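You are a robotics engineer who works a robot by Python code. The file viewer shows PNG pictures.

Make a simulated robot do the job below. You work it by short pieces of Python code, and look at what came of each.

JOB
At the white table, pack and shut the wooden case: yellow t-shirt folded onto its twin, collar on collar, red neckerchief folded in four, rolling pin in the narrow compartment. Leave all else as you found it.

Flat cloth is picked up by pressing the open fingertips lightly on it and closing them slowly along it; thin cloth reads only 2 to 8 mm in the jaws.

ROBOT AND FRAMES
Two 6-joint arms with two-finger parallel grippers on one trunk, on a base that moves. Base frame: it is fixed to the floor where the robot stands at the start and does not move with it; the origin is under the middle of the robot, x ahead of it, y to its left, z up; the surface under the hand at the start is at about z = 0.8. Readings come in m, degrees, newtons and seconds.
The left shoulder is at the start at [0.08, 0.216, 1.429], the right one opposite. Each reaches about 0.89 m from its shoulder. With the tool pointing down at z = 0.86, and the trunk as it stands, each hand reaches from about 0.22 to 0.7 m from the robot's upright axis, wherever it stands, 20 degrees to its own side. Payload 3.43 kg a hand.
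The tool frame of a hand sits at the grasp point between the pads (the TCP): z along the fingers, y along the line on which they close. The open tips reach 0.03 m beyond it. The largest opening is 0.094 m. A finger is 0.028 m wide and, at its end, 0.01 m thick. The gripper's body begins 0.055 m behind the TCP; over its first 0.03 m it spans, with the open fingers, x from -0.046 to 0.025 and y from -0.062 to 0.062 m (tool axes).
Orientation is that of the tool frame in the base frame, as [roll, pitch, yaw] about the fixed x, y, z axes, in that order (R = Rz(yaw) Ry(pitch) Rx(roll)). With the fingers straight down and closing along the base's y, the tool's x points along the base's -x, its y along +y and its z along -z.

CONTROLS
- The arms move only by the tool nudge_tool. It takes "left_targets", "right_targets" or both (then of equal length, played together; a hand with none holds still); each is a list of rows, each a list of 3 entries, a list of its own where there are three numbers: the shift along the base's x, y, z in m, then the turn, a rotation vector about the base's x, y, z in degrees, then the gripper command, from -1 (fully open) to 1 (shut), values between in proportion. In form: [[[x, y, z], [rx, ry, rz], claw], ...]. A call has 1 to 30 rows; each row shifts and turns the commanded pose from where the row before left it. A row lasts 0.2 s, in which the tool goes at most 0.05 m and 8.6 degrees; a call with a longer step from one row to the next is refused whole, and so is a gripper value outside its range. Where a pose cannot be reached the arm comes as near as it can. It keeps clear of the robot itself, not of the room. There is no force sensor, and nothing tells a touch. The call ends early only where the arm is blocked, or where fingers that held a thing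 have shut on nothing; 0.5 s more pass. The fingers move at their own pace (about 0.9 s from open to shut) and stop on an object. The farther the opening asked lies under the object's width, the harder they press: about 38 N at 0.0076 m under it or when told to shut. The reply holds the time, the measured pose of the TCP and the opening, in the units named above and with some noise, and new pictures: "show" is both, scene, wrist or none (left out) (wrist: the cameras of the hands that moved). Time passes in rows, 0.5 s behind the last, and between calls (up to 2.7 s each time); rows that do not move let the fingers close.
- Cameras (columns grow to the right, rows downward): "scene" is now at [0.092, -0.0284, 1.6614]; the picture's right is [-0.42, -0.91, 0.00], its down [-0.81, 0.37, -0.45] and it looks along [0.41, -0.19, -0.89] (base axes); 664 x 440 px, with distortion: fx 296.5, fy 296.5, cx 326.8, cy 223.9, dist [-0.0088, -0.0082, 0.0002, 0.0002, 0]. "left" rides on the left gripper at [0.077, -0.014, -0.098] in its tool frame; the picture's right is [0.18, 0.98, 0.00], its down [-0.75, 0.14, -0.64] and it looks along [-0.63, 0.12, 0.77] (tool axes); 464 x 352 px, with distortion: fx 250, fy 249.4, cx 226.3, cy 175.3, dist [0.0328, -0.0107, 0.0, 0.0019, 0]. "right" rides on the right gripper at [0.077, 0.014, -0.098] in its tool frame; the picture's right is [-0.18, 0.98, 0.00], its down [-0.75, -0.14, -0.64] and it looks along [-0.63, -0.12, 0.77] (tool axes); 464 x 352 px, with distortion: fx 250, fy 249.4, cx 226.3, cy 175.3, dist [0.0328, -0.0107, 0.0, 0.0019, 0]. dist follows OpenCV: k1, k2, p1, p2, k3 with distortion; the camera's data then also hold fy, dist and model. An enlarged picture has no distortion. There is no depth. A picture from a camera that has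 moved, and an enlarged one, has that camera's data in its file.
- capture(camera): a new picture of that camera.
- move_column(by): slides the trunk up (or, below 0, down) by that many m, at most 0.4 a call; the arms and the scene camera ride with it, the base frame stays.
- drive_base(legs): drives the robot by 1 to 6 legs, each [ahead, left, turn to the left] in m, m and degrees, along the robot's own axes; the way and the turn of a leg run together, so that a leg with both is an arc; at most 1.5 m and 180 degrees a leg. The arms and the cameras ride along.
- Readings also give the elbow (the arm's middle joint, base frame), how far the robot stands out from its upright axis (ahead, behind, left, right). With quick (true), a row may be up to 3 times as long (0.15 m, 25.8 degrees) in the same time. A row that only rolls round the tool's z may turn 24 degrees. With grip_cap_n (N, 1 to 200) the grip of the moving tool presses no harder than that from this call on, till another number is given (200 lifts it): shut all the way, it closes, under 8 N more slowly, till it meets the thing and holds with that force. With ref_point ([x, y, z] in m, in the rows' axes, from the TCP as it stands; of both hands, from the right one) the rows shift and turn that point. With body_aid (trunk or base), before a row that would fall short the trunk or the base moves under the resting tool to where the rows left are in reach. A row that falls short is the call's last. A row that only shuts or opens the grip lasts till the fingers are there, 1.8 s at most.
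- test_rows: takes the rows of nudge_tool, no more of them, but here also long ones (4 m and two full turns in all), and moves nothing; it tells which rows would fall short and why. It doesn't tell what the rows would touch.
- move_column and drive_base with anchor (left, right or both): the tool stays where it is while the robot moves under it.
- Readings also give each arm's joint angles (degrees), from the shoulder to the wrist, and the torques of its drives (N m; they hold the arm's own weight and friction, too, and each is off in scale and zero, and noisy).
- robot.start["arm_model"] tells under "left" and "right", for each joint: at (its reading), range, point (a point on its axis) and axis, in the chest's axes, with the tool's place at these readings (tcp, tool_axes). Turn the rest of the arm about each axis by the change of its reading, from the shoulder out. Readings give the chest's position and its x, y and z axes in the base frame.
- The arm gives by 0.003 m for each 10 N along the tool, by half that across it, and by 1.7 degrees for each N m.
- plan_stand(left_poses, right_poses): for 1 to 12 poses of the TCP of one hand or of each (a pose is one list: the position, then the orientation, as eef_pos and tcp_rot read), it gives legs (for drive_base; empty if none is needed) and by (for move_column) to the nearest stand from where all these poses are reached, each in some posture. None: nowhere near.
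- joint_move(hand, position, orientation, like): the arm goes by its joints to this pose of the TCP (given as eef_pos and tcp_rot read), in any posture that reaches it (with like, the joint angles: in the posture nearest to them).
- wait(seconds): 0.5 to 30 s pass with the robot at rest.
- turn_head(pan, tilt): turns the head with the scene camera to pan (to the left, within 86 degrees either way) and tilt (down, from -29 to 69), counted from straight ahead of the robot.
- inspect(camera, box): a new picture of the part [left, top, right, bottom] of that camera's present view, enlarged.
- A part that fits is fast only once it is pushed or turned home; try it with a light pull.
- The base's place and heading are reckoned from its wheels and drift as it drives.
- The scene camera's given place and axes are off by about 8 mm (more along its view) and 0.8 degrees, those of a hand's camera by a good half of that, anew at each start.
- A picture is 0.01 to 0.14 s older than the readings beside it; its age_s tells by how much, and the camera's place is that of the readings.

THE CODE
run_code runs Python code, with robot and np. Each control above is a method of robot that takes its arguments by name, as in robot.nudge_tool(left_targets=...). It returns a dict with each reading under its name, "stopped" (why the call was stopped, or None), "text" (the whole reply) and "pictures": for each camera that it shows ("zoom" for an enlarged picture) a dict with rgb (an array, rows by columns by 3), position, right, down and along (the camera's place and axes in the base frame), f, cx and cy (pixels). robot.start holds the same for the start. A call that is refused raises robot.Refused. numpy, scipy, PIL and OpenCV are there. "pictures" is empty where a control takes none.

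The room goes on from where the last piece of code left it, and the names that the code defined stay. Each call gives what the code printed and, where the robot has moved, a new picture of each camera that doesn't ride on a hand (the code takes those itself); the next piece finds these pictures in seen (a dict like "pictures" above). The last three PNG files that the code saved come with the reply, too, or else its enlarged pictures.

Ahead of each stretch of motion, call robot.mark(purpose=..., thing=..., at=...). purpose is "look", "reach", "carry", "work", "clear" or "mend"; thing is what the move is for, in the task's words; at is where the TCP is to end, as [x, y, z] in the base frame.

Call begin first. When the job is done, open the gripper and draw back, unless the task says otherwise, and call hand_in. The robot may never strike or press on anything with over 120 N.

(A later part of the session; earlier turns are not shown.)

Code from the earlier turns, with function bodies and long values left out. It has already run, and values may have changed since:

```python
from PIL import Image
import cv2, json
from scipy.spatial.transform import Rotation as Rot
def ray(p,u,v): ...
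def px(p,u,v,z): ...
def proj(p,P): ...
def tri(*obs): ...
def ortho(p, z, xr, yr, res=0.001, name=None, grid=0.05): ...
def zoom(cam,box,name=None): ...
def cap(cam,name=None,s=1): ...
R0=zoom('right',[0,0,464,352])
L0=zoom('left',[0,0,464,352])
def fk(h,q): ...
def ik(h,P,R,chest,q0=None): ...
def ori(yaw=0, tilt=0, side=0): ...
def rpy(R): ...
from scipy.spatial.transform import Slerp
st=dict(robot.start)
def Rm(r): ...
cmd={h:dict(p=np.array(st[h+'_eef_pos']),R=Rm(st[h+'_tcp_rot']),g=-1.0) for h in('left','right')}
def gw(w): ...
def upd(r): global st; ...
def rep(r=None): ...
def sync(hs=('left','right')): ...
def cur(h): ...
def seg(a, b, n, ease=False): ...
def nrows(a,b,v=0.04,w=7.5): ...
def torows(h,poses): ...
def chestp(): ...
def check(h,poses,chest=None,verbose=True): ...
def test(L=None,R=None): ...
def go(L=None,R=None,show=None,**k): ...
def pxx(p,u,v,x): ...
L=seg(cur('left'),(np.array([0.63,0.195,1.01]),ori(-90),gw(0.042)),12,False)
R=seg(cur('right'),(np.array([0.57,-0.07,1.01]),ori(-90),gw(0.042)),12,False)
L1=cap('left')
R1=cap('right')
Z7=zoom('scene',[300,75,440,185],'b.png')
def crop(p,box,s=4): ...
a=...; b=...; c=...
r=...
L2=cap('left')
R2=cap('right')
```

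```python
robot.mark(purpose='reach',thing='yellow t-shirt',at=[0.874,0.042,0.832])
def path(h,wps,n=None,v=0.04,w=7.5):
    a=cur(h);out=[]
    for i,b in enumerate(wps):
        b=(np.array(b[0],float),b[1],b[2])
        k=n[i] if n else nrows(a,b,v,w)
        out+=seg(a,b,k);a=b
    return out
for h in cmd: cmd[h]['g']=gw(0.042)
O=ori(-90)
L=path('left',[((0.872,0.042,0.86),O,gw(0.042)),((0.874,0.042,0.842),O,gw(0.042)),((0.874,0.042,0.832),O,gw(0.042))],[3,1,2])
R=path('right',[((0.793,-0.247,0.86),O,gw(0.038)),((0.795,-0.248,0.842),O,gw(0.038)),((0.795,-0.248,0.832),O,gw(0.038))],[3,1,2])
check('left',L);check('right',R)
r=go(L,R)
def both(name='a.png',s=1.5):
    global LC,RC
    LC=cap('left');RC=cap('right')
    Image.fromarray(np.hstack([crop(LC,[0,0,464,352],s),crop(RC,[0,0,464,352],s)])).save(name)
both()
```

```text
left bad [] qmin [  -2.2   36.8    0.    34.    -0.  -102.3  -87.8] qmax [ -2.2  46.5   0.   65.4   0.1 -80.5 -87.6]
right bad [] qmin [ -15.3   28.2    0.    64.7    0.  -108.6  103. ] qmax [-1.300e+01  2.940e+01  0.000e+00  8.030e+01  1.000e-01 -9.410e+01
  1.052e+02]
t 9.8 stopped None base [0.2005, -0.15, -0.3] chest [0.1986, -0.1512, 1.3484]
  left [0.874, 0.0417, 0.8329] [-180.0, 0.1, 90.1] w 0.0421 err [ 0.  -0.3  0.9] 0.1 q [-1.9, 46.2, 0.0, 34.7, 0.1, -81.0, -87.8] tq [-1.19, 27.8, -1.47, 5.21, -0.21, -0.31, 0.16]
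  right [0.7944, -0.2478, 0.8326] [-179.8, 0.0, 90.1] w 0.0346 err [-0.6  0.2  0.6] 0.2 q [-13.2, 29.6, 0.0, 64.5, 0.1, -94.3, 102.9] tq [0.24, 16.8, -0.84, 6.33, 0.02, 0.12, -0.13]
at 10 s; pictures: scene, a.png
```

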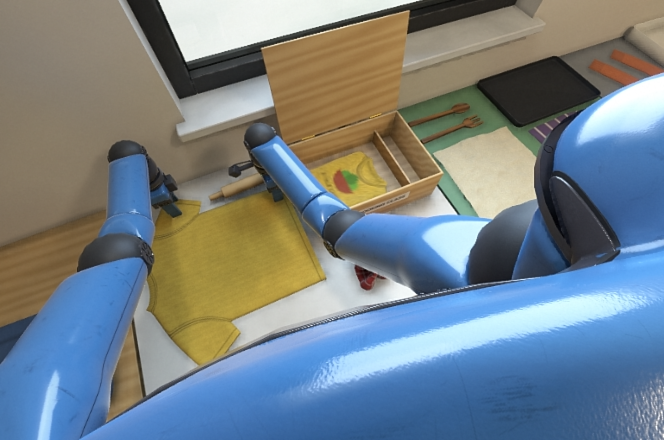

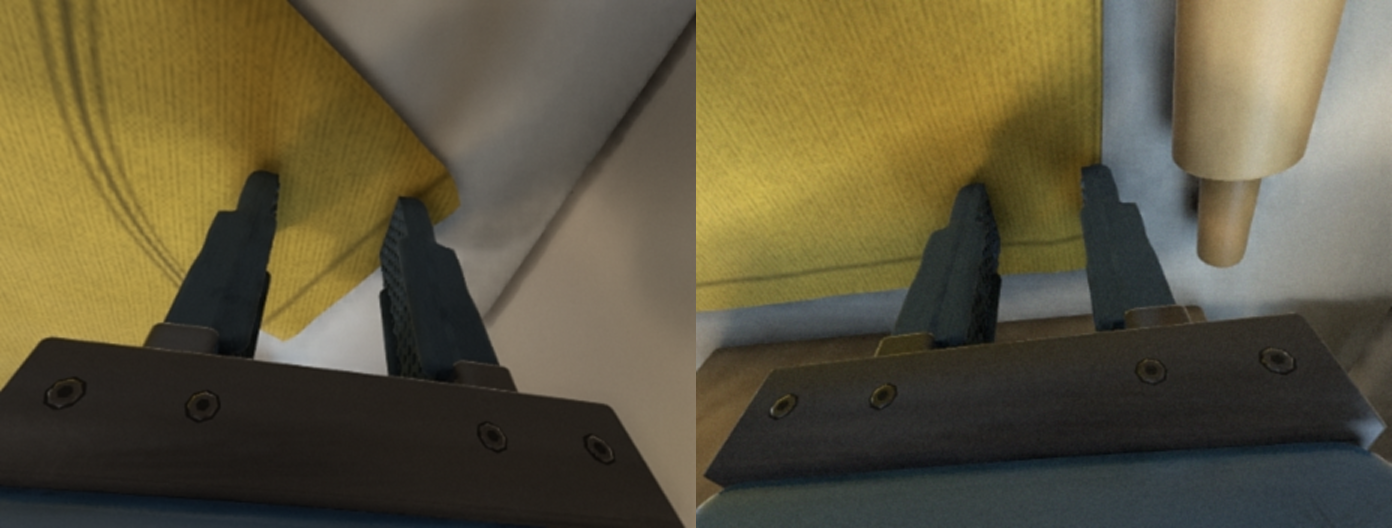

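```python
def shift(h,d,g=None,n=1):
    p,Rr,g0=cur(h); return seg((p,Rr,g0),(p+np.array(d),Rr,g0 if g is None else g),n)
r=go(shift('left',[0,0,-0.003]),shift('right',[0,0,-0.003]))
both()
```

```text
t 10.4 stopped None base [0.2005, -0.15, -0.3] chest [0.1974, -0.1511, 1.3485]
  left [0.8739, 0.0419, 0.8324] [179.8, 0.2, 90.1] w 0.0421 err [-0.1 -0.1  3.4] 0.3 q [-1.9, 46.4, 0.0, 34.1, 0.2, -80.4, -87.8] tq [-0.49, 25.14, -1.72, 3.79, -0.43, -0.54, 0.09]
  right [0.7946, -0.2479, 0.8324] [-179.9, -0.1, 90.1] w 0.0374 err [-0.4  0.1  3.4] 0.2 q [-13.1, 29.7, 0.0, 64.1, 0.1, -94.0, 102.8] tq [0.94, 13.87, -0.81, 5.07, -0.13, -0.11, -0.17]
at 10 s; pictures: scene, a.png
```

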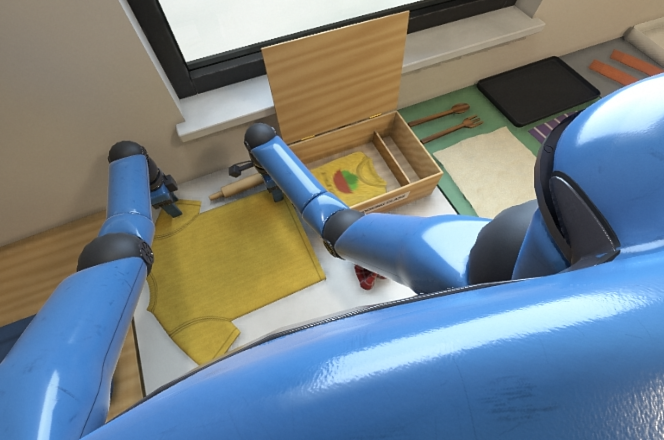

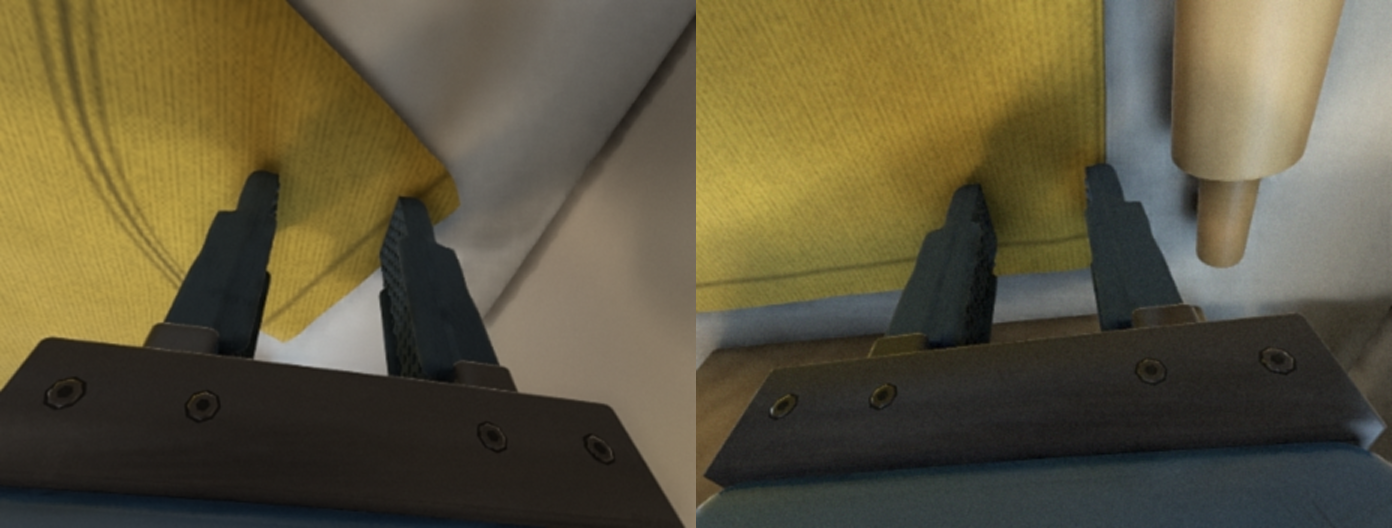

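```python
ZC=0.8324
def pinch(h,w0,d,z=None,n=5,wend=0.014):
    # d: unit vector toward the finger that stays put (or zeros)
    p,Rr,_=cur(h);d=np.array(d,float);out=[]
    if z is not None: p[2]=z
    for w in np.linspace(w0,wend,n+1)[1:]:
        out.append((p+d*(w0-w)/2,Rr,gw(w)))
    e=p+d*(w0-0.005)/2
    out+=[(e,Rr,1.0)]*3
    return out
robot.mark(purpose='reach',thing='yellow t-shirt',at=[0.856,0.042,0.831])
r=go(pinch('left',0.042,[-1,0,0],0.8305),pinch('right',0.038,[-1,0,0],0.8305))
both()
```

```text
t 12.1 stopped None base [0.2005, -0.15, -0.3] chest [0.1984, -0.1513, 1.3484]
  left [0.856, 0.0416, 0.8326] [179.5, 0.0, 90.1] w 0.0032 err [ 0.5 -0.4  2.1] 0.5 q [-2.0, 39.9, 0.0, 46.5, 0.0, -85.9, -87.6] tq [-1.2, 26.64, -2.52, 4.32, -0.37, -0.42, 0.17]
  right [0.7792, -0.2479, 0.8326] [179.5, 0.1, 90.1] w 0.005 err [0.7 0.1 2.1] 0.5 q [-13.6, 26.4, 0.0, 69.8, -0.2, -95.7, 103.4] tq [0.0, 13.04, -0.76, 5.32, 0.1, -0.49, -0.15]
at 12 s; pictures: scene, a.png
```

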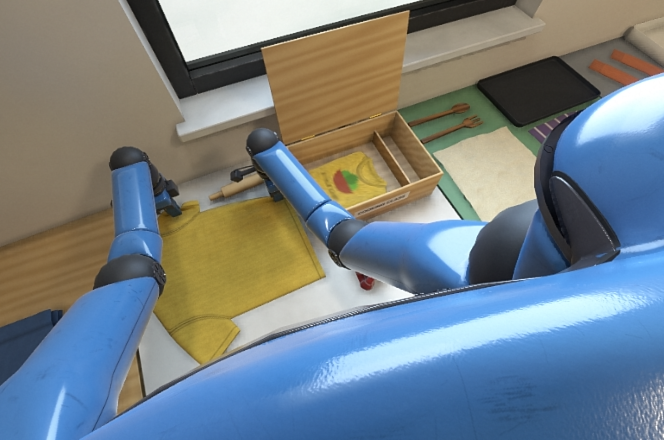

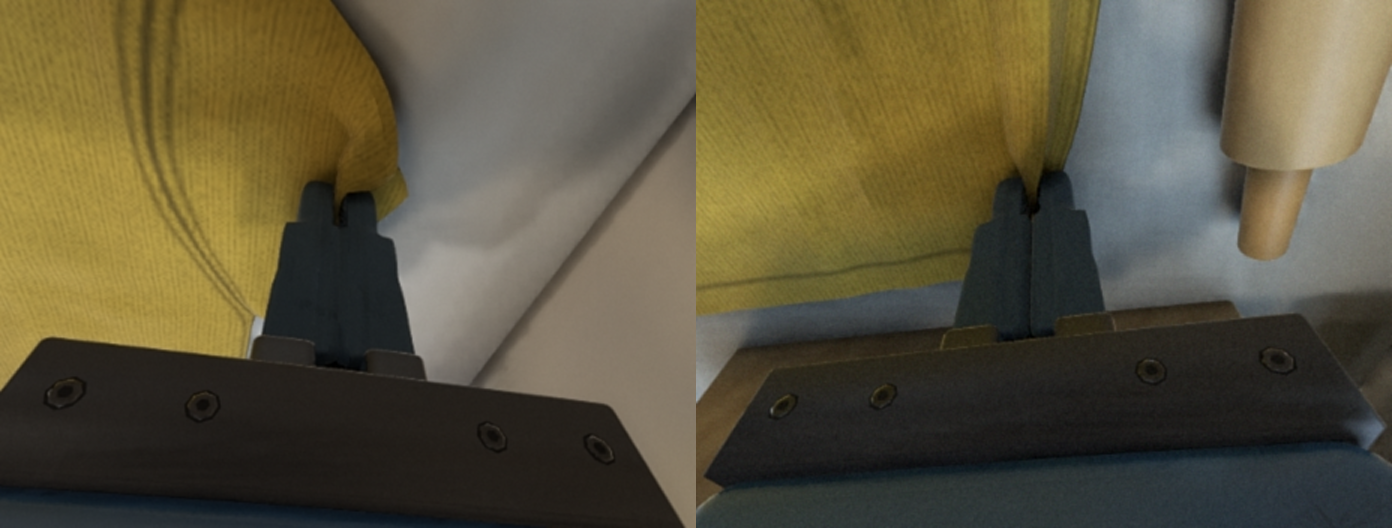

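```python
def tcp(tip,Rr): return np.array(tip,float)-0.03*Rr[:,2]
def tipof(h): return cmd[h]['p']+0.03*cmd[h]['R'][:,2]
def arc(h,end,H,n,Rend,skew=0.0):
    a=tipof(h);end=np.array(end,float);s=Slerp([0,1],Rot.from_matrix([cmd[h]['R'],Rend]));out=[]
    for i in range(1,n+1):
        t=i/n;th=np.pi*t;u=(1-np.cos(th))/2
        u=0.75*u+0.25*t
        P=a+(end-a)*u;P[2]+=H*np.sin(th)
        Rr=s(t).as_matrix();out.append((tcp(P,Rr),Rr,1.0))
    return out
L=arc('left',(0.650,0.042,0.824),0.068,14,ori(-90,35))
R=arc('right',(0.718,-0.248,0.824),0.020,14,ori(-90,35))
check('left',L);check('right',R)
robot.mark(purpose='work',thing='yellow t-shirt',at=L[-1][0].tolist())
r=go(L,R)
both()
Z=zoom('scene',[130,150,370,370],'b.png')
```

```text
left bad [] qmin [ -5.4 -18.6   0.   55.8  -3.4 -98.9 -87.7] qmax [-2.300e+00  3.610e+01  0.000e+00  1.215e+02 -1.000e-01 -6.600e+01
 -8.420e+01]
right bad [] qmin [-21.3  -4.4   0.   73.5 -12.8 -95.4 103.6] qmax [-13.7  24.3   0.  106.7  -0.6 -69.8 112.2]
t 15.6 stopped None base [0.2005, -0.15, -0.3] chest [0.1996, -0.1512, 1.3484]
  left [0.6324, 0.0414, 0.8485] [145.3, -0.1, 90.0] w 0.0032 err [-0.4 -0.6 -0.1] 0.3 q [-5.4, -18.9, 0.0, 119.8, -3.6, -66.3, -84.0] tq [-1.35, 7.18, -1.47, 7.02, -0.39, 0.13, 0.15]
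  right [0.6997, -0.248, 0.848] [145.2, 0.0, 90.1] w 0.0047 err [-1.1  0.  -0.6] 0.2 q [-21.5, -4.5, 0.0, 107.0, -12.7, -70.0, 112.1] tq [0.43, 8.53, -0.8, 8.32, -0.19, 0.52, -0.18]
at 16 s; pictures: scene, a.png, b.png
```

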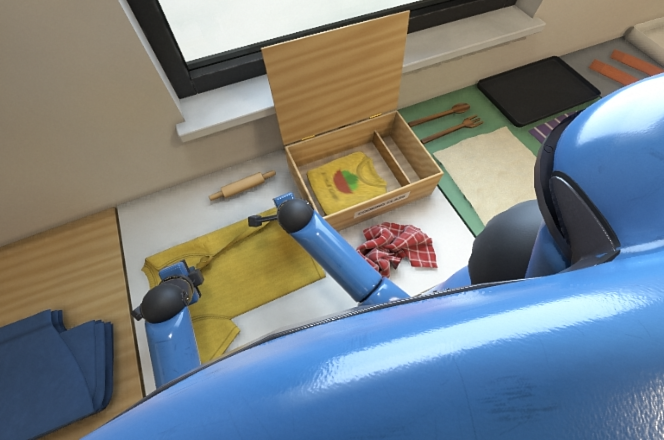

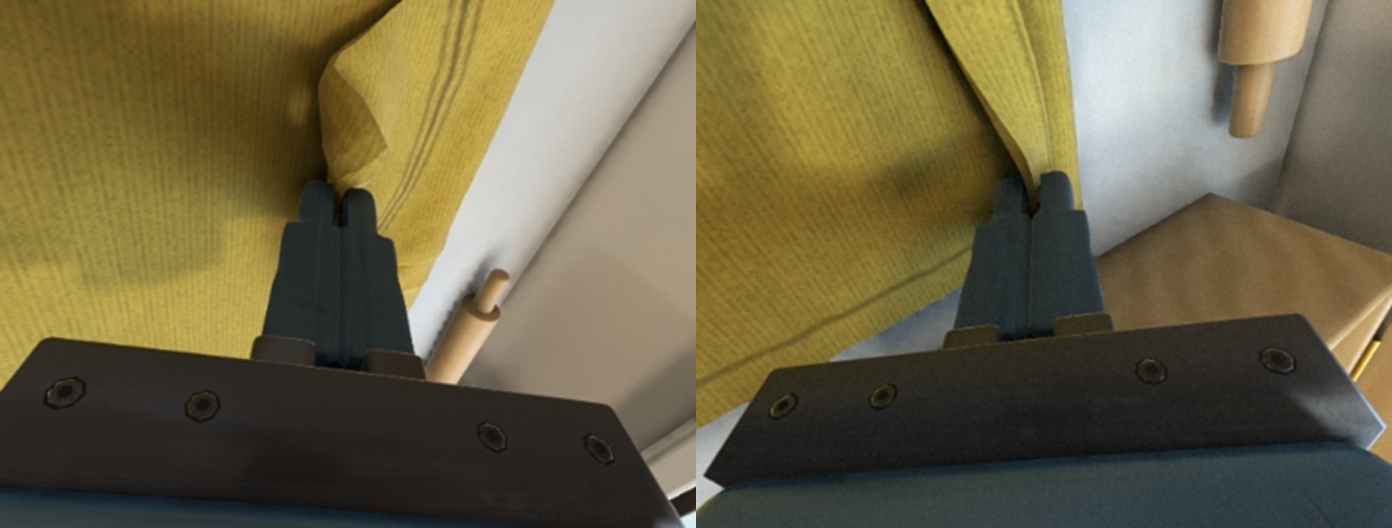

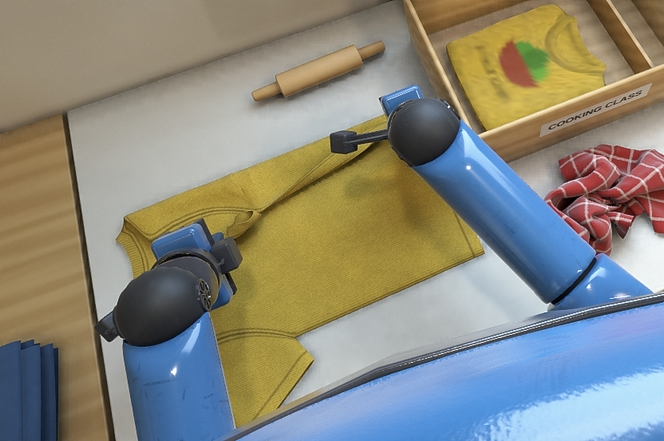

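```python
a=ortho(Z,0.807,(0.38,0.95),(-0.4,0.25),res=0.0008,name='a.png')
Image.fromarray(np.hstack([ortho(LC,0.808,(0.55,0.85),(-0.15,0.2),res=0.0006),ortho(RC,0.808,(0.55,0.85),(-0.4,-0.1),res=0.0006)])).save('b.png')
```

```text
at 16 s; pictures: a.png, b.png
```

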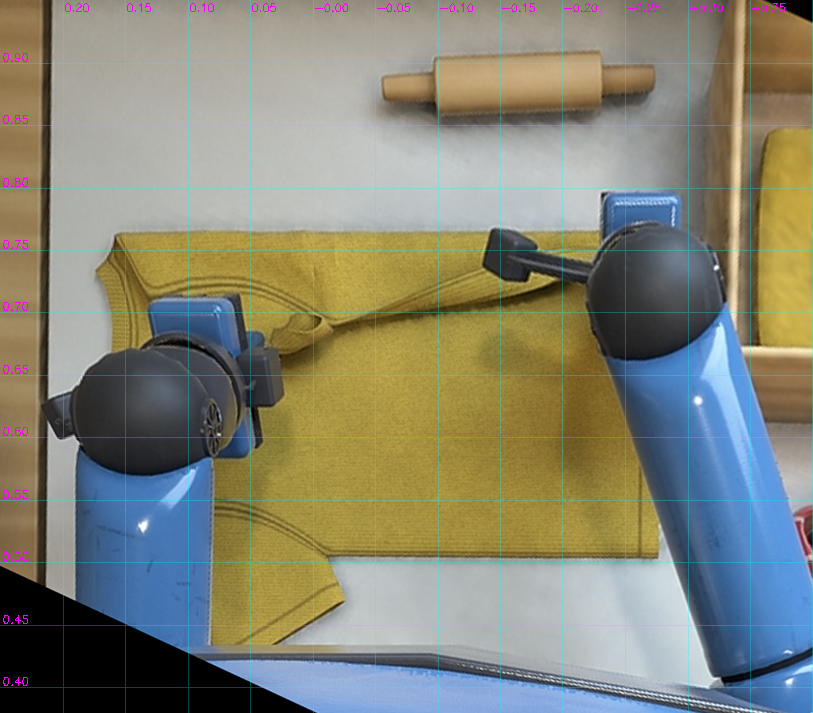

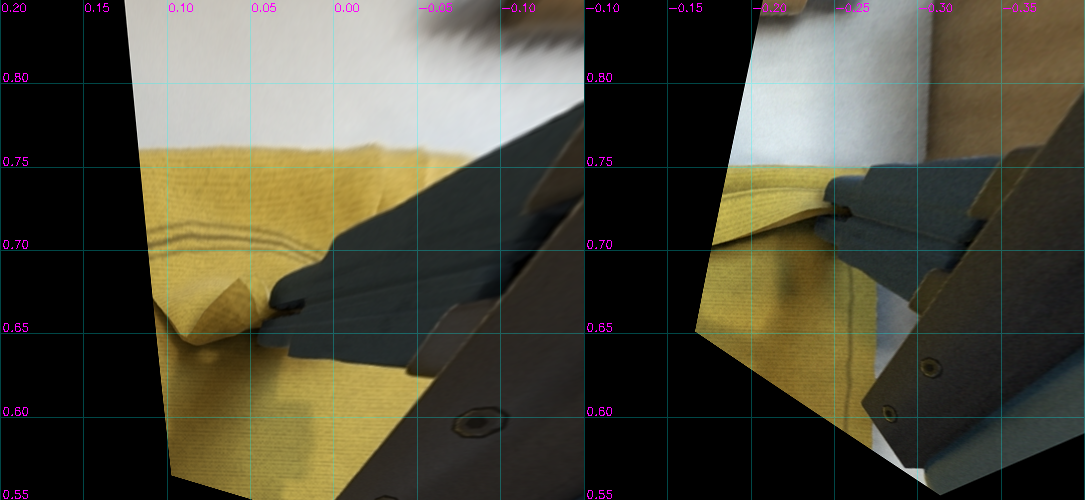

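```python
robot.mark(purpose='clear',thing='yellow t-shirt',at=[0.60,0.042,0.95])
def rel(h,w,back):
    p,Rr,_=cur(h);g=gw(w);back=np.array(back)
    return [(p,Rr,g),(p+back*0.35,Rr,g),(p+back,Rr,g)]
r=go(rel('left',0.03,[-0.035,0,0.018]),rel('right',0.03,[-0.035,0,0.018]))
r=upd(robot.move_column(by=0.08))
for h in cmd: cmd[h]['p']=cmd[h]['p']+[0,0,0.08]
rep()
Z=zoom('scene',[130,150,370,370],'b.png')
a=ortho(Z,0.807,(0.38,0.95),(-0.4,0.25),res=0.0008,name='a.png')
both('c.png')
L=path('left',[((0.445,0.05,0.885),O,gw(0.042))],[6])
R=path('right',[((0.52,-0.245,0.885),O,gw(0.040))],[6])
check('left',L);check('right',R);t=test(L,R)
```

```text
t 17.2 stopped None base [0.2005, -0.15, -0.3] chest [0.2001, -0.1511, 1.3484]
  left [0.5981, 0.0422, 0.8661] [144.9, 0.1, 90.0] w 0.0302 err [ 0.3  0.2 -0.5] 0.1 q [-6.0, -24.6, 0.0, 126.8, -3.8, -67.2, -83.3] tq [-1.01, 4.3, -1.6, 6.43, -0.31, 0.22, 0.15]
  right [0.6654, -0.2482, 0.866] [145.3, 0.0, 90.1] w 0.0295 err [-0.4 -0.2 -0.6] 0.3 q [-23.9, -9.2, 0.0, 114.9, -13.8, -73.7, 113.7] tq [0.77, 7.06, -0.85, 7.93, -0.22, 0.6, -0.19]
t 18.8 stopped None base [0.2005, -0.15, -0.3] chest [0.1991, -0.1512, 1.4288]
  left [0.5975, 0.0417, 0.9461] [144.9, 0.1, 90.0] w 0.0302 err [-0.3 -0.3 -0.5] 0.1 q [-6.2, -24.6, 0.0, 126.6, -3.9, -67.1, -83.2] tq [-0.89, 3.73, -1.59, 6.68, -0.37, 0.13, 0.0]
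  right [0.6651, -0.2482, 0.9455] [145.2, 0.0, 90.1] w 0.0295 err [-0.7 -0.2 -1.1] 0.2 q [-23.9, -9.2, 0.0, 114.6, -13.8, -73.4, 113.7] tq [0.25, 7.09, -0.8, 8.34, -0.24, 0.55, -0.19]
left bad [] qmin [ -6.2 -30.6   0.  125.8  -3.2 -95.2 -85. ] qmax [ -5.  -25.7   0.  128.2  -0.  -72.9 -83.6]
right bad [] qmin [ -26.8  -13.5    0.   114.1  -11.8 -100.6  114. ] qmax [-24.4 -10.1   0.  116.3   0.  -78.9 116.8]
every row is in reach
at 19 s; pictures: scene, b.png, a.png, c.png
```

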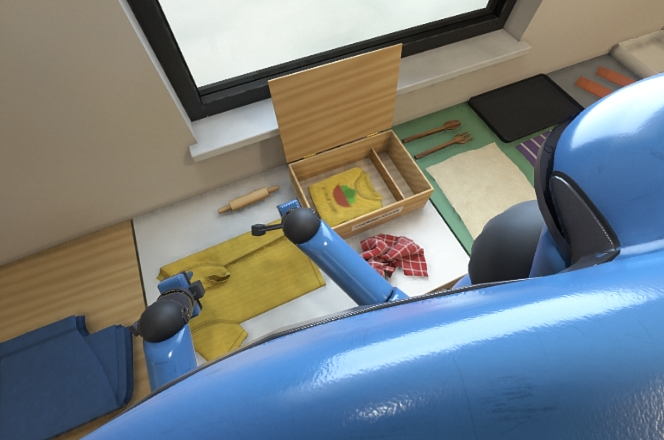

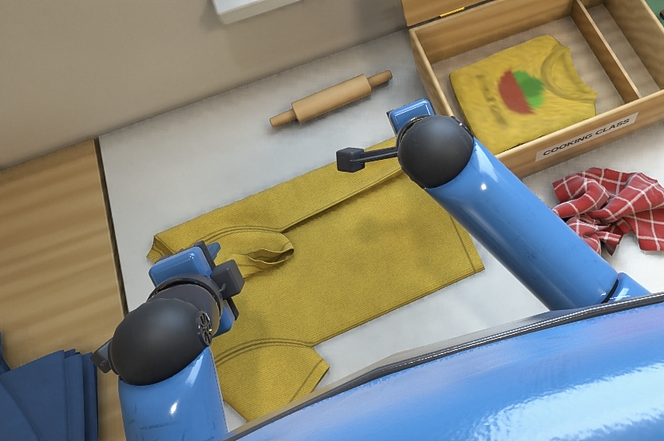

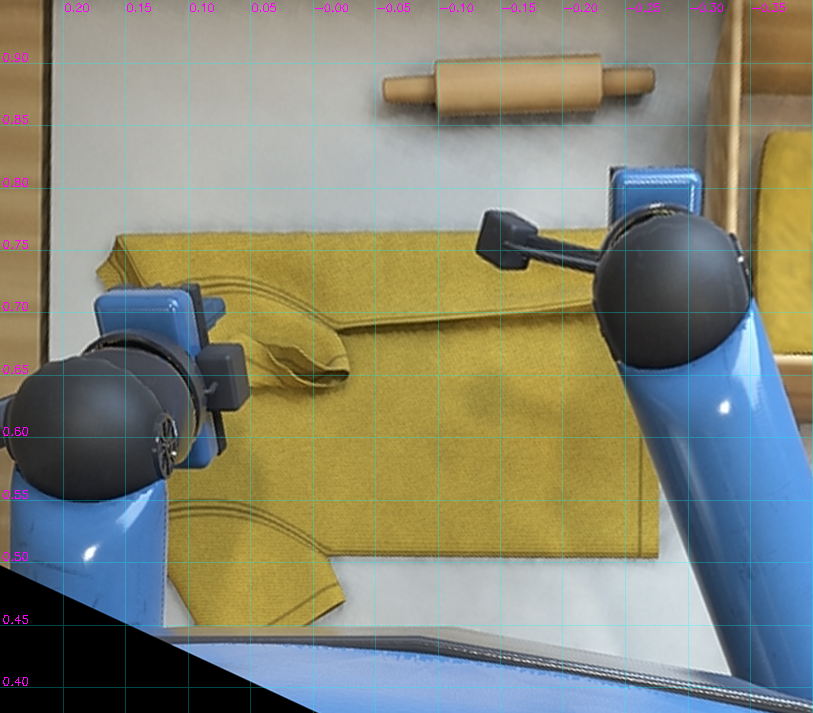

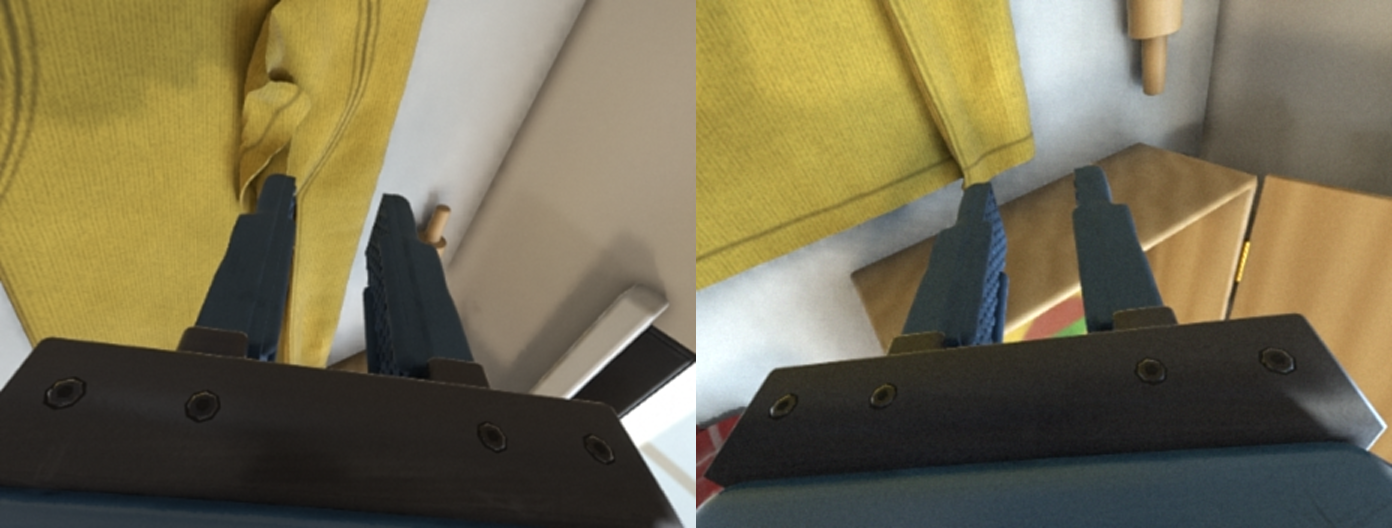

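```python
robot.mark(purpose='reach',thing='yellow t-shirt',at=[0.445,0.05,0.885])
def holdg(ps,g): return [(p,Rr,g) for p,Rr,_ in ps]
r=go(holdg(L,gw(0.042)),holdg(R,gw(0.040)))
Z=zoom('scene',[140,190,340,370],'b.png')
both('c.png')
Image.fromarray(np.hstack([ortho(LC,0.805,(0.35,0.65),(-0.15,0.2),res=0.0006),ortho(RC,0.805,(0.35,0.65),(-0.45,-0.15),res=0.0006)])).save('a.png')
```

```text
t 20.6 stopped None base [0.2005, -0.15, -0.3] chest [0.1992, -0.1513, 1.4288]
  left [0.4443, 0.0498, 0.885] [180.0, -0.1, 90.1] w 0.0421 err [-0.7 -0.2  0. ] 0.1 q [-4.9, -30.9, 0.0, 126.0, -0.1, -95.1, -84.8] tq [-1.53, 0.83, -1.61, 5.26, -0.25, -0.4, 0.18]
  right [0.5192, -0.2454, 0.8837] [-180.0, 0.1, 90.1] w 0.0396 err [-0.8 -0.4 -1.3] 0.1 q [-27.1, -13.6, 0.0, 114.0, -0.1, -100.4, 116.7] tq [0.77, 5.27, -0.83, 7.3, 0.08, -0.13, -0.2]
at 21 s; pictures: scene, b.png, c.png, a.png
```

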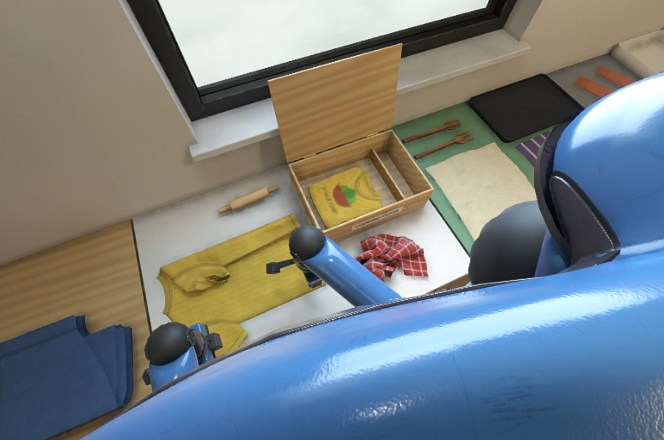

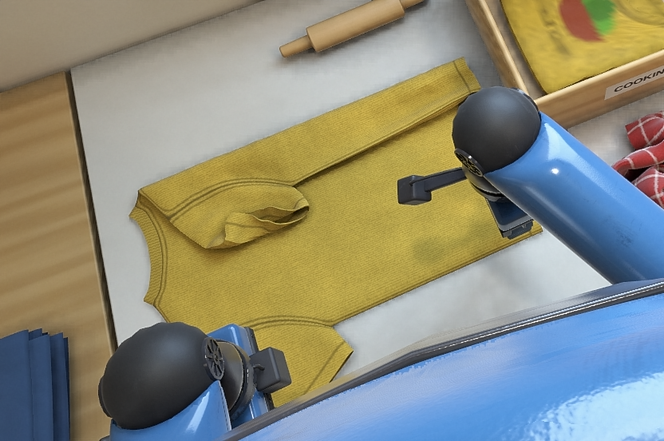

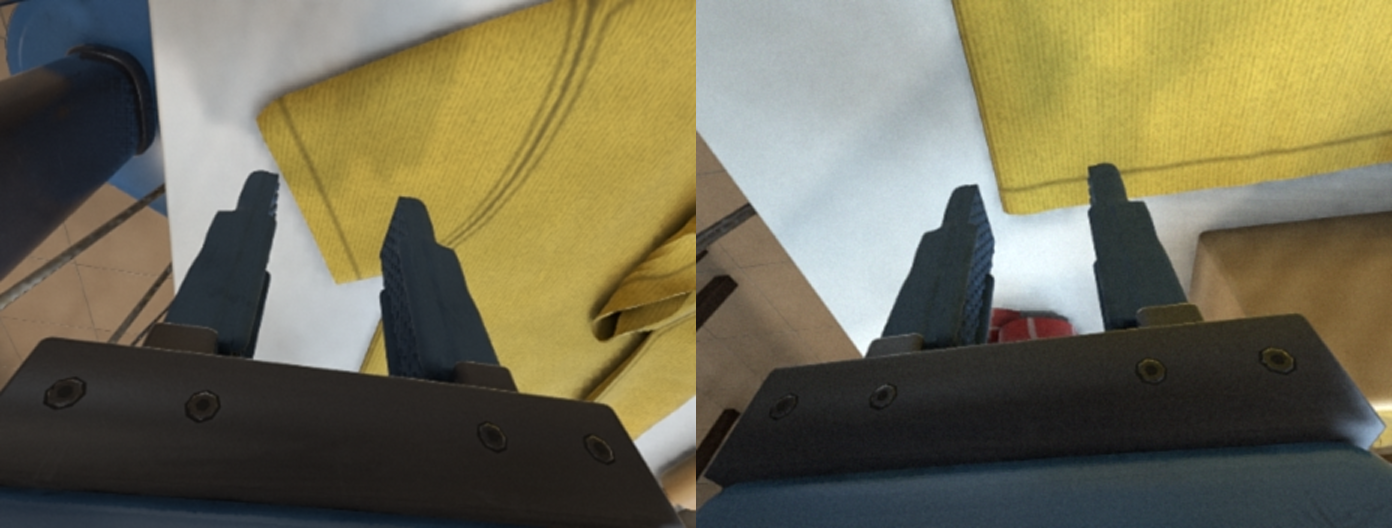

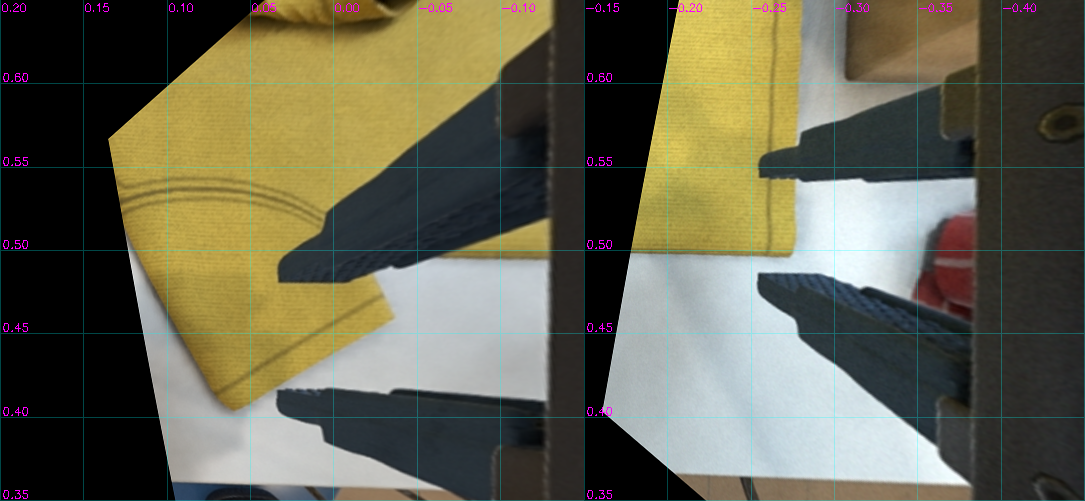

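```python
Za=zoom('scene',[170,245,250,305],'a.png')
Zb=zoom('left',[344,100,464,260],'b.png')
for tl in (0,-10,-15,-20,-25):
    print(tl,ik('left',tcp((0.68,0.055,0.83),ori(-90,tl)),ori(-90,tl),chestp())[1],ik('right',tcp((0.60,-0.245,0.82),ori(-90,tl)),ori(-90,tl),chestp())[1])
```

```text
0 0.0 0.0
-10 0.0 0.0
-15 0.0 0.0
-20 0.0 0.0
-25 0.0 0.0
at 21 s; pictures: a.png, b.png
```

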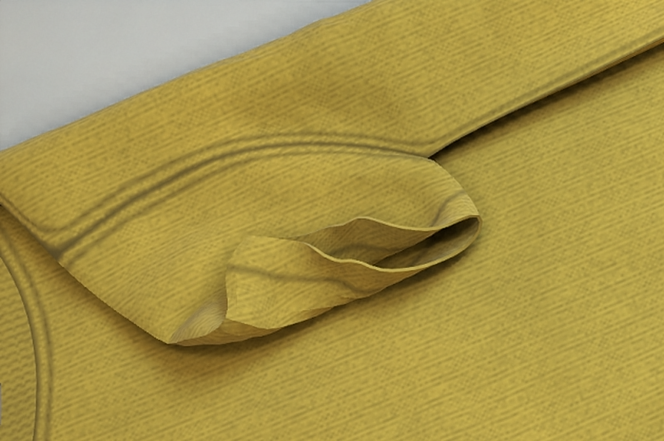

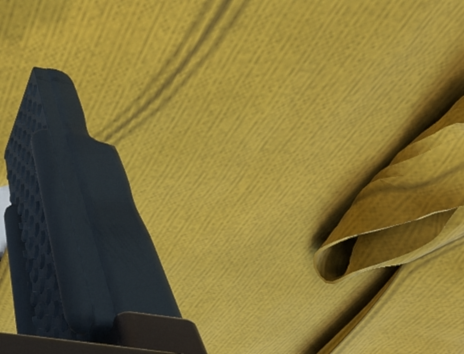

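```python
Z_old=Z
def fixscene(p,d=(-0.011,0.0,0)):
    q=dict(p);q['position']=p['position']+np.array(d);return q
print(px(Za,432,158,0.81))
print(tri((fixscene(Za),480,222),(Zb,322,275)))
print(tri((fixscene(Za),358,218),(Zb,437,238)),tri((fixscene(Za),382,267),(Zb,450,209)))
print(tri((Za,232,238),(fixscene(Z,(0,0,0)),228,217)))
ortho(fixscene(Za),0.815,(0.55,0.8),(-0.08,0.2),res=0.0004,name='a.png');
```

```text
[ 0.68339871 -0.01988835  0.81      ]
(array([ 0.6311, -0.033 ,  0.8241]), [0.0008, 0.0008])
(array([0.6473, 0.0073, 0.8358]), [0.0017, 0.0017]) (array([0.6354, 0.0136, 0.83  ]), [0.0093, 0.0093])
(array([ 0.2907, -0.1799,  1.6616]), [0.0, 0.0])
at 21 s; pictures: a.png
```

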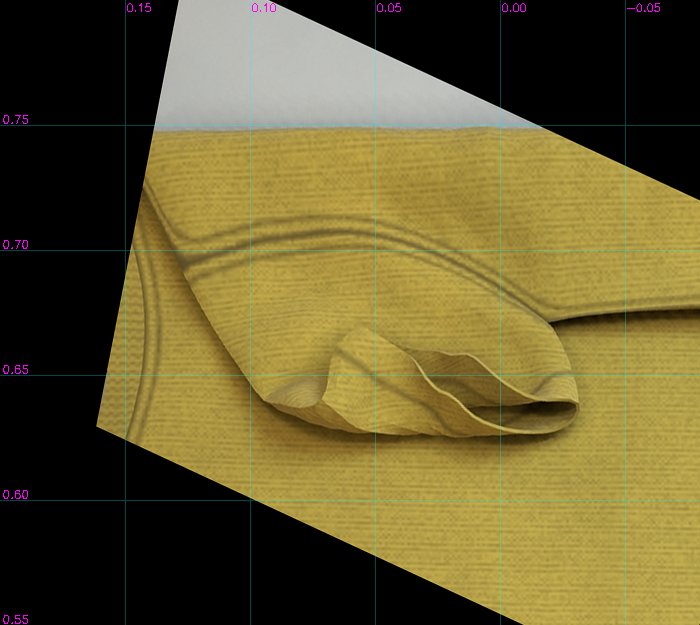

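```python
T=ori(-90,25);g=gw(0.042)
def lead(P,Rr): # TCP for the lower (near) finger's tip at P
    y=Rr[:,1]*np.sign(Rr[0,1]); return np.array(P)+y*0.028-0.03*Rr[:,2]
L=path('left',[(lead((0.62,0.04,0.875),ori(-90,18)),ori(-90,18),g),(lead((0.688,0.04,0.85),T),T,g),(lead((0.685,0.04,0.820),T),T,g),(lead((0.64,0.04,0.817),T),T,g),(lead((0.60,0.04,0.814),T),T,g),(lead((0.565,0.04,0.817),T),T,g),((0.50,0.05,0.868),ori(-90,10),g),((0.441,0.055,0.856),O,g)],[5,2,2,2,2,2,3,2])
check('left',L)
robot.mark(purpose='mend',thing='yellow t-shirt',at=[0.441,0.055,0.856])
r=go(L)
Za=zoom('scene',[150,225,290,335],'a.png')
both('c.png')
```

```text
left bad [] qmin [ -6.6 -31.    0.   96.7  -3.1 -94.4 -86.7] qmax [ -3.3  -3.3   0.  124.3  -0.  -65.  -82.8]
t 25.1 stopped None base [0.2005, -0.15, -0.3] chest [0.1992, -0.1512, 1.4288]
  left [0.4405, 0.0546, 0.8557] [180.0, 0.2, 90.1] w 0.0421 err [-0.5 -0.4 -0.3] 0.2 q [-2.9, -31.2, 0.0, 120.9, 0.2, -89.6, -86.8] tq [-1.59, -0.07, -1.48, 5.35, -0.26, -0.32, 0.29]
  right [0.5191, -0.2454, 0.8842] [-180.0, 0.1, 90.1] w 0.0396 err [-0.9 -0.4 -0.8] 0.1 q [-27.1, -13.6, 0.0, 114.1, -0.1, -100.5, 116.7] tq [0.32, 4.8, -0.83, 7.64, 0.0, -0.03, -0.14]
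at 25 s; pictures: scene, a.png, c.png
```

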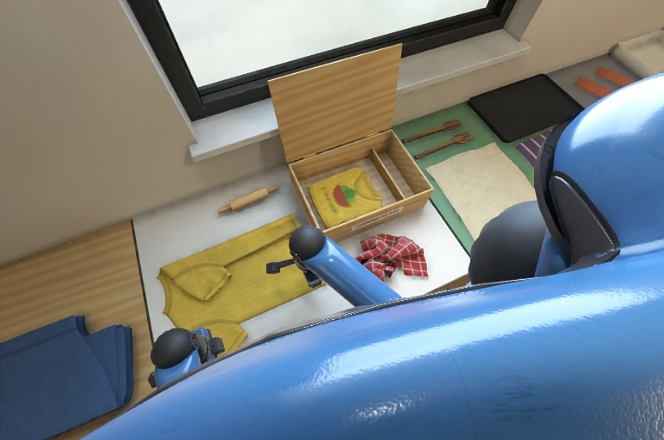

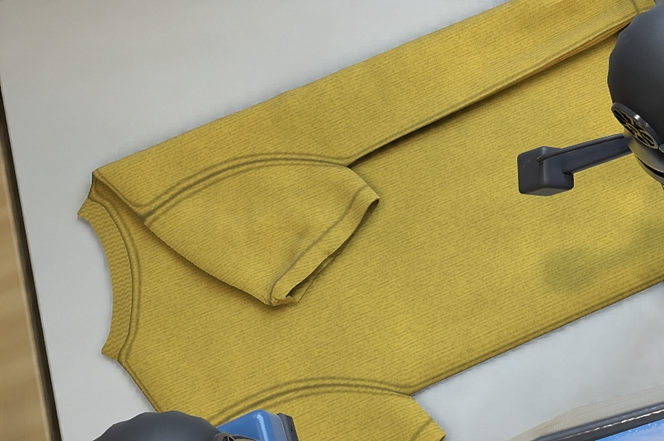

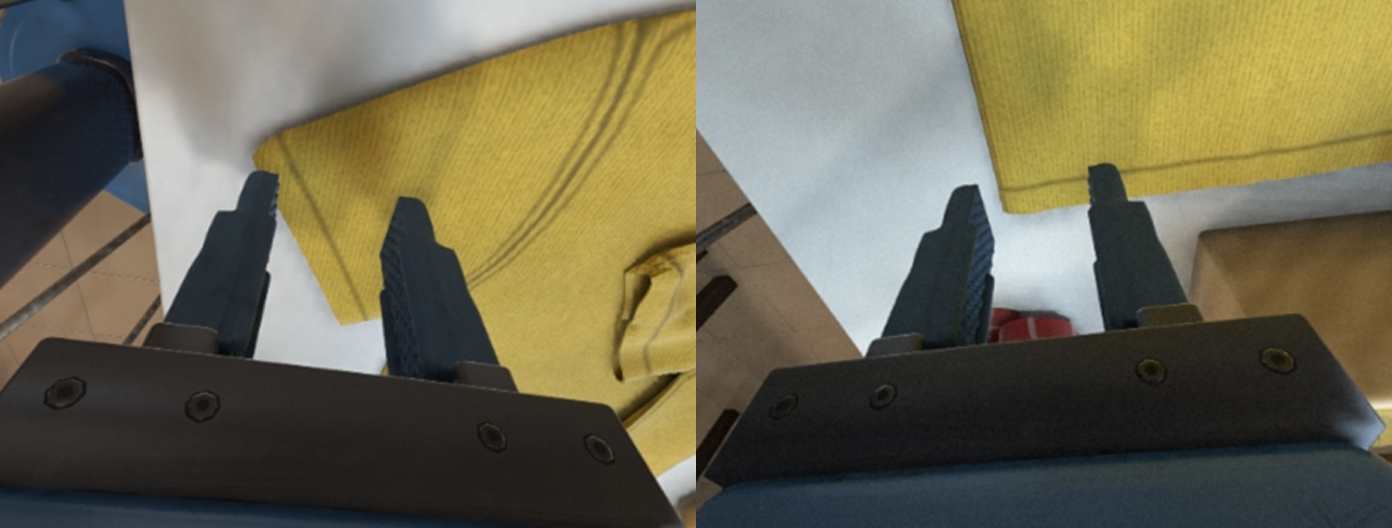

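```python
robot.mark(purpose='reach',thing='yellow t-shirt',at=[0.457,0.055,0.831])
L=path('left',[((0.439,0.055,0.84),O,gw(0.042)),((0.439,0.055,0.8302),O,gw(0.042))],[2,2])
R=path('right',[((0.525,-0.245,0.84),O,gw(0.040)),((0.525,-0.245,0.8302),O,gw(0.040))],[2,2])
r=go(L,R)
both('a.png')
ok=all(1.0<(st[h+'_eef_pos'][2]-0.8302)*1000<5 for h in cmd)
print(ok)
if ok:
    r=go(pinch('left',0.042,[1,0,0]),pinch('right',0.040,[1,0,0]))
    both('b.png')
```

```text
t 26.2 stopped None base [0.2005, -0.15, -0.3] chest [0.1977, -0.1516, 1.4291]
  left [0.4386, 0.0545, 0.8324] [179.8, 0.2, 90.1] w 0.0421 err [-0.4 -0.5  2.2] 0.3 q [-2.9, -30.9, 0.0, 116.3, 0.2, -85.4, -86.9] tq [-0.81, -1.45, -1.43, 4.22, -0.1, -0.39, 0.15]
  right [0.5244, -0.2449, 0.8323] [179.6, 0.1, 90.1] w 0.0396 err [-0.6  0.1  2.1] 0.4 q [-26.7, -12.7, 0.0, 103.9, -0.2, -90.9, 116.4] tq [-0.44, 2.76, -0.84, 5.05, 0.31, -0.17, -0.12]
True
t 27.9 stopped None base [0.2005, -0.15, -0.3] chest [0.1973, -0.1513, 1.4288]
  left [0.4556, 0.0547, 0.8324] [179.9, 0.3, 90.1] w 0.004 err [-1.9 -0.3  2.2] 0.3 q [-2.6, -28.1, 0.0, 114.9, 0.3, -86.8, -87.2] tq [-0.9, 1.68, -1.85, 4.34, -0.46, -0.07, 0.14]
  right [0.5407, -0.245, 0.8323] [179.9, 0.1, 90.1] w 0.0047 err [-1.8  0.   2.1] 0.2 q [-25.2, -10.3, 0.0, 101.8, -0.2, -91.5, 114.9] tq [0.81, 4.59, -0.77, 5.07, -0.36, 0.4, -0.16]
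at 28 s; pictures: scene, a.png, b.png
```

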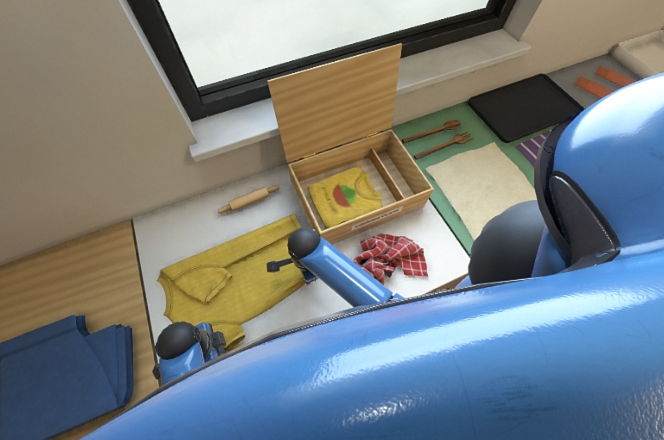

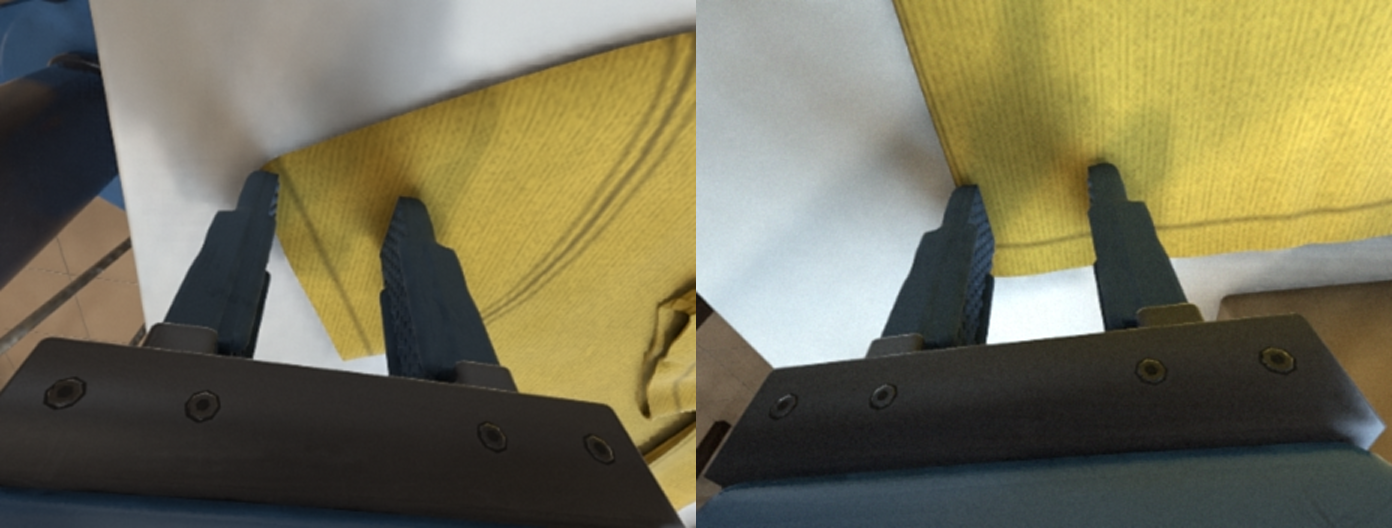

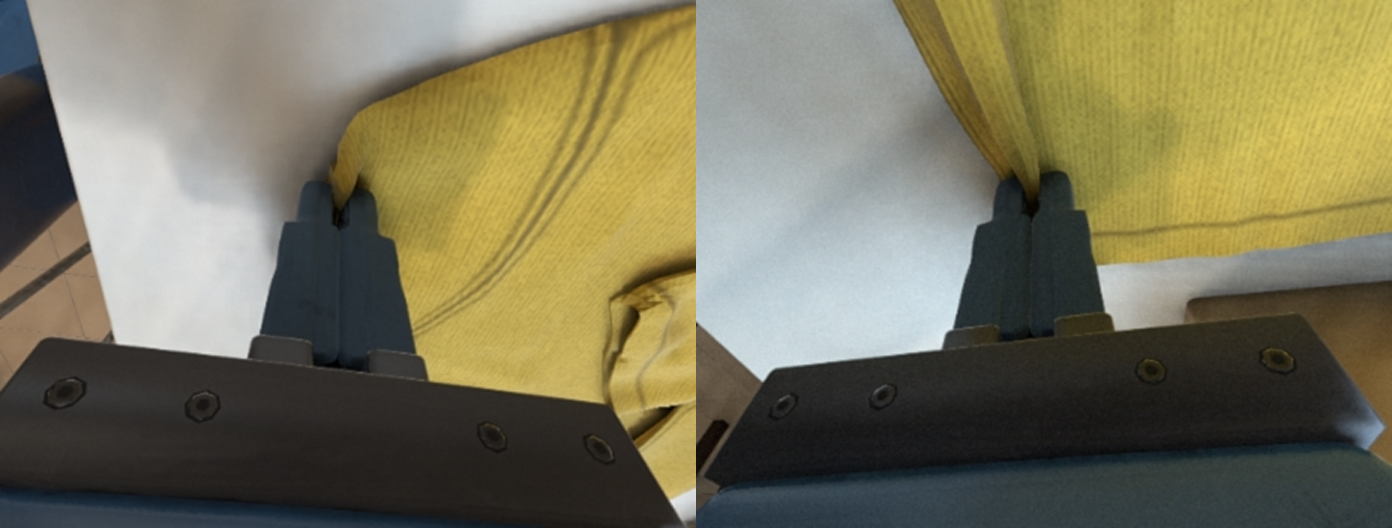

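```python
L=arc('left',(0.678,0.053,0.830),0.070,14,ori(-90,-22))
R=arc('right',(0.600,-0.245,0.821),0.020,14,ori(-90,-22))
check('left',L);check('right',R)
robot.mark(purpose='work',thing='yellow t-shirt',at=L[-1][0].tolist())
r=go(L,R)
both()
Z=zoom('scene',[130,190,350,370],'b.png')
ortho(fixscene(Z),0.81,(0.45,0.85),(-0.35,0.22),res=0.0007,name='c.png');
```

```text
left bad [(6, 5.2), (7, 8.8), (8, 9.5), (9, 7.1), (10, 1.7)] qmin [-2.80e+00 -2.58e+01  0.00e+00  6.25e+01  1.00e-01 -1.15e+02 -8.86e+01] qmax [ -1.3  22.9   0.  117.9   0.5 -91.9 -87.2]
right bad [] qmin [ -24.    -8.9    0.    76.7    0.7 -109.9  107.6] qmax [-16.5  12.1   0.  101.    6.5 -93.6 114.1]
t 29.9 stopped None base [0.2005, -0.15, -0.3] chest [0.1984, -0.1512, 1.4288]
  left [0.561, 0.0537, 0.9103] [-170.3, -0.1, 90.2] w 0.004 err [-128.2    0.7   52.5] 12.3 q [-1.7, -5.8, 0.0, 111.0, 0.3, -115.0, -87.8] tq [-1.37, 10.52, -1.18, 6.11, -0.25, -0.38, 0.11]
  right [0.5754, -0.245, 0.8599] [-169.2, 0.0, 90.1] w 0.0043 err [-35.8   0.   11.1] 11.2 q [-20.2, 0.1, 0.0, 95.5, 3.8, -105.9, 110.6] tq [0.03, 9.08, -0.75, 7.58, 0.0, -0.27, -0.11]
at 30 s; pictures: scene, a.png, b.png, c.png
```

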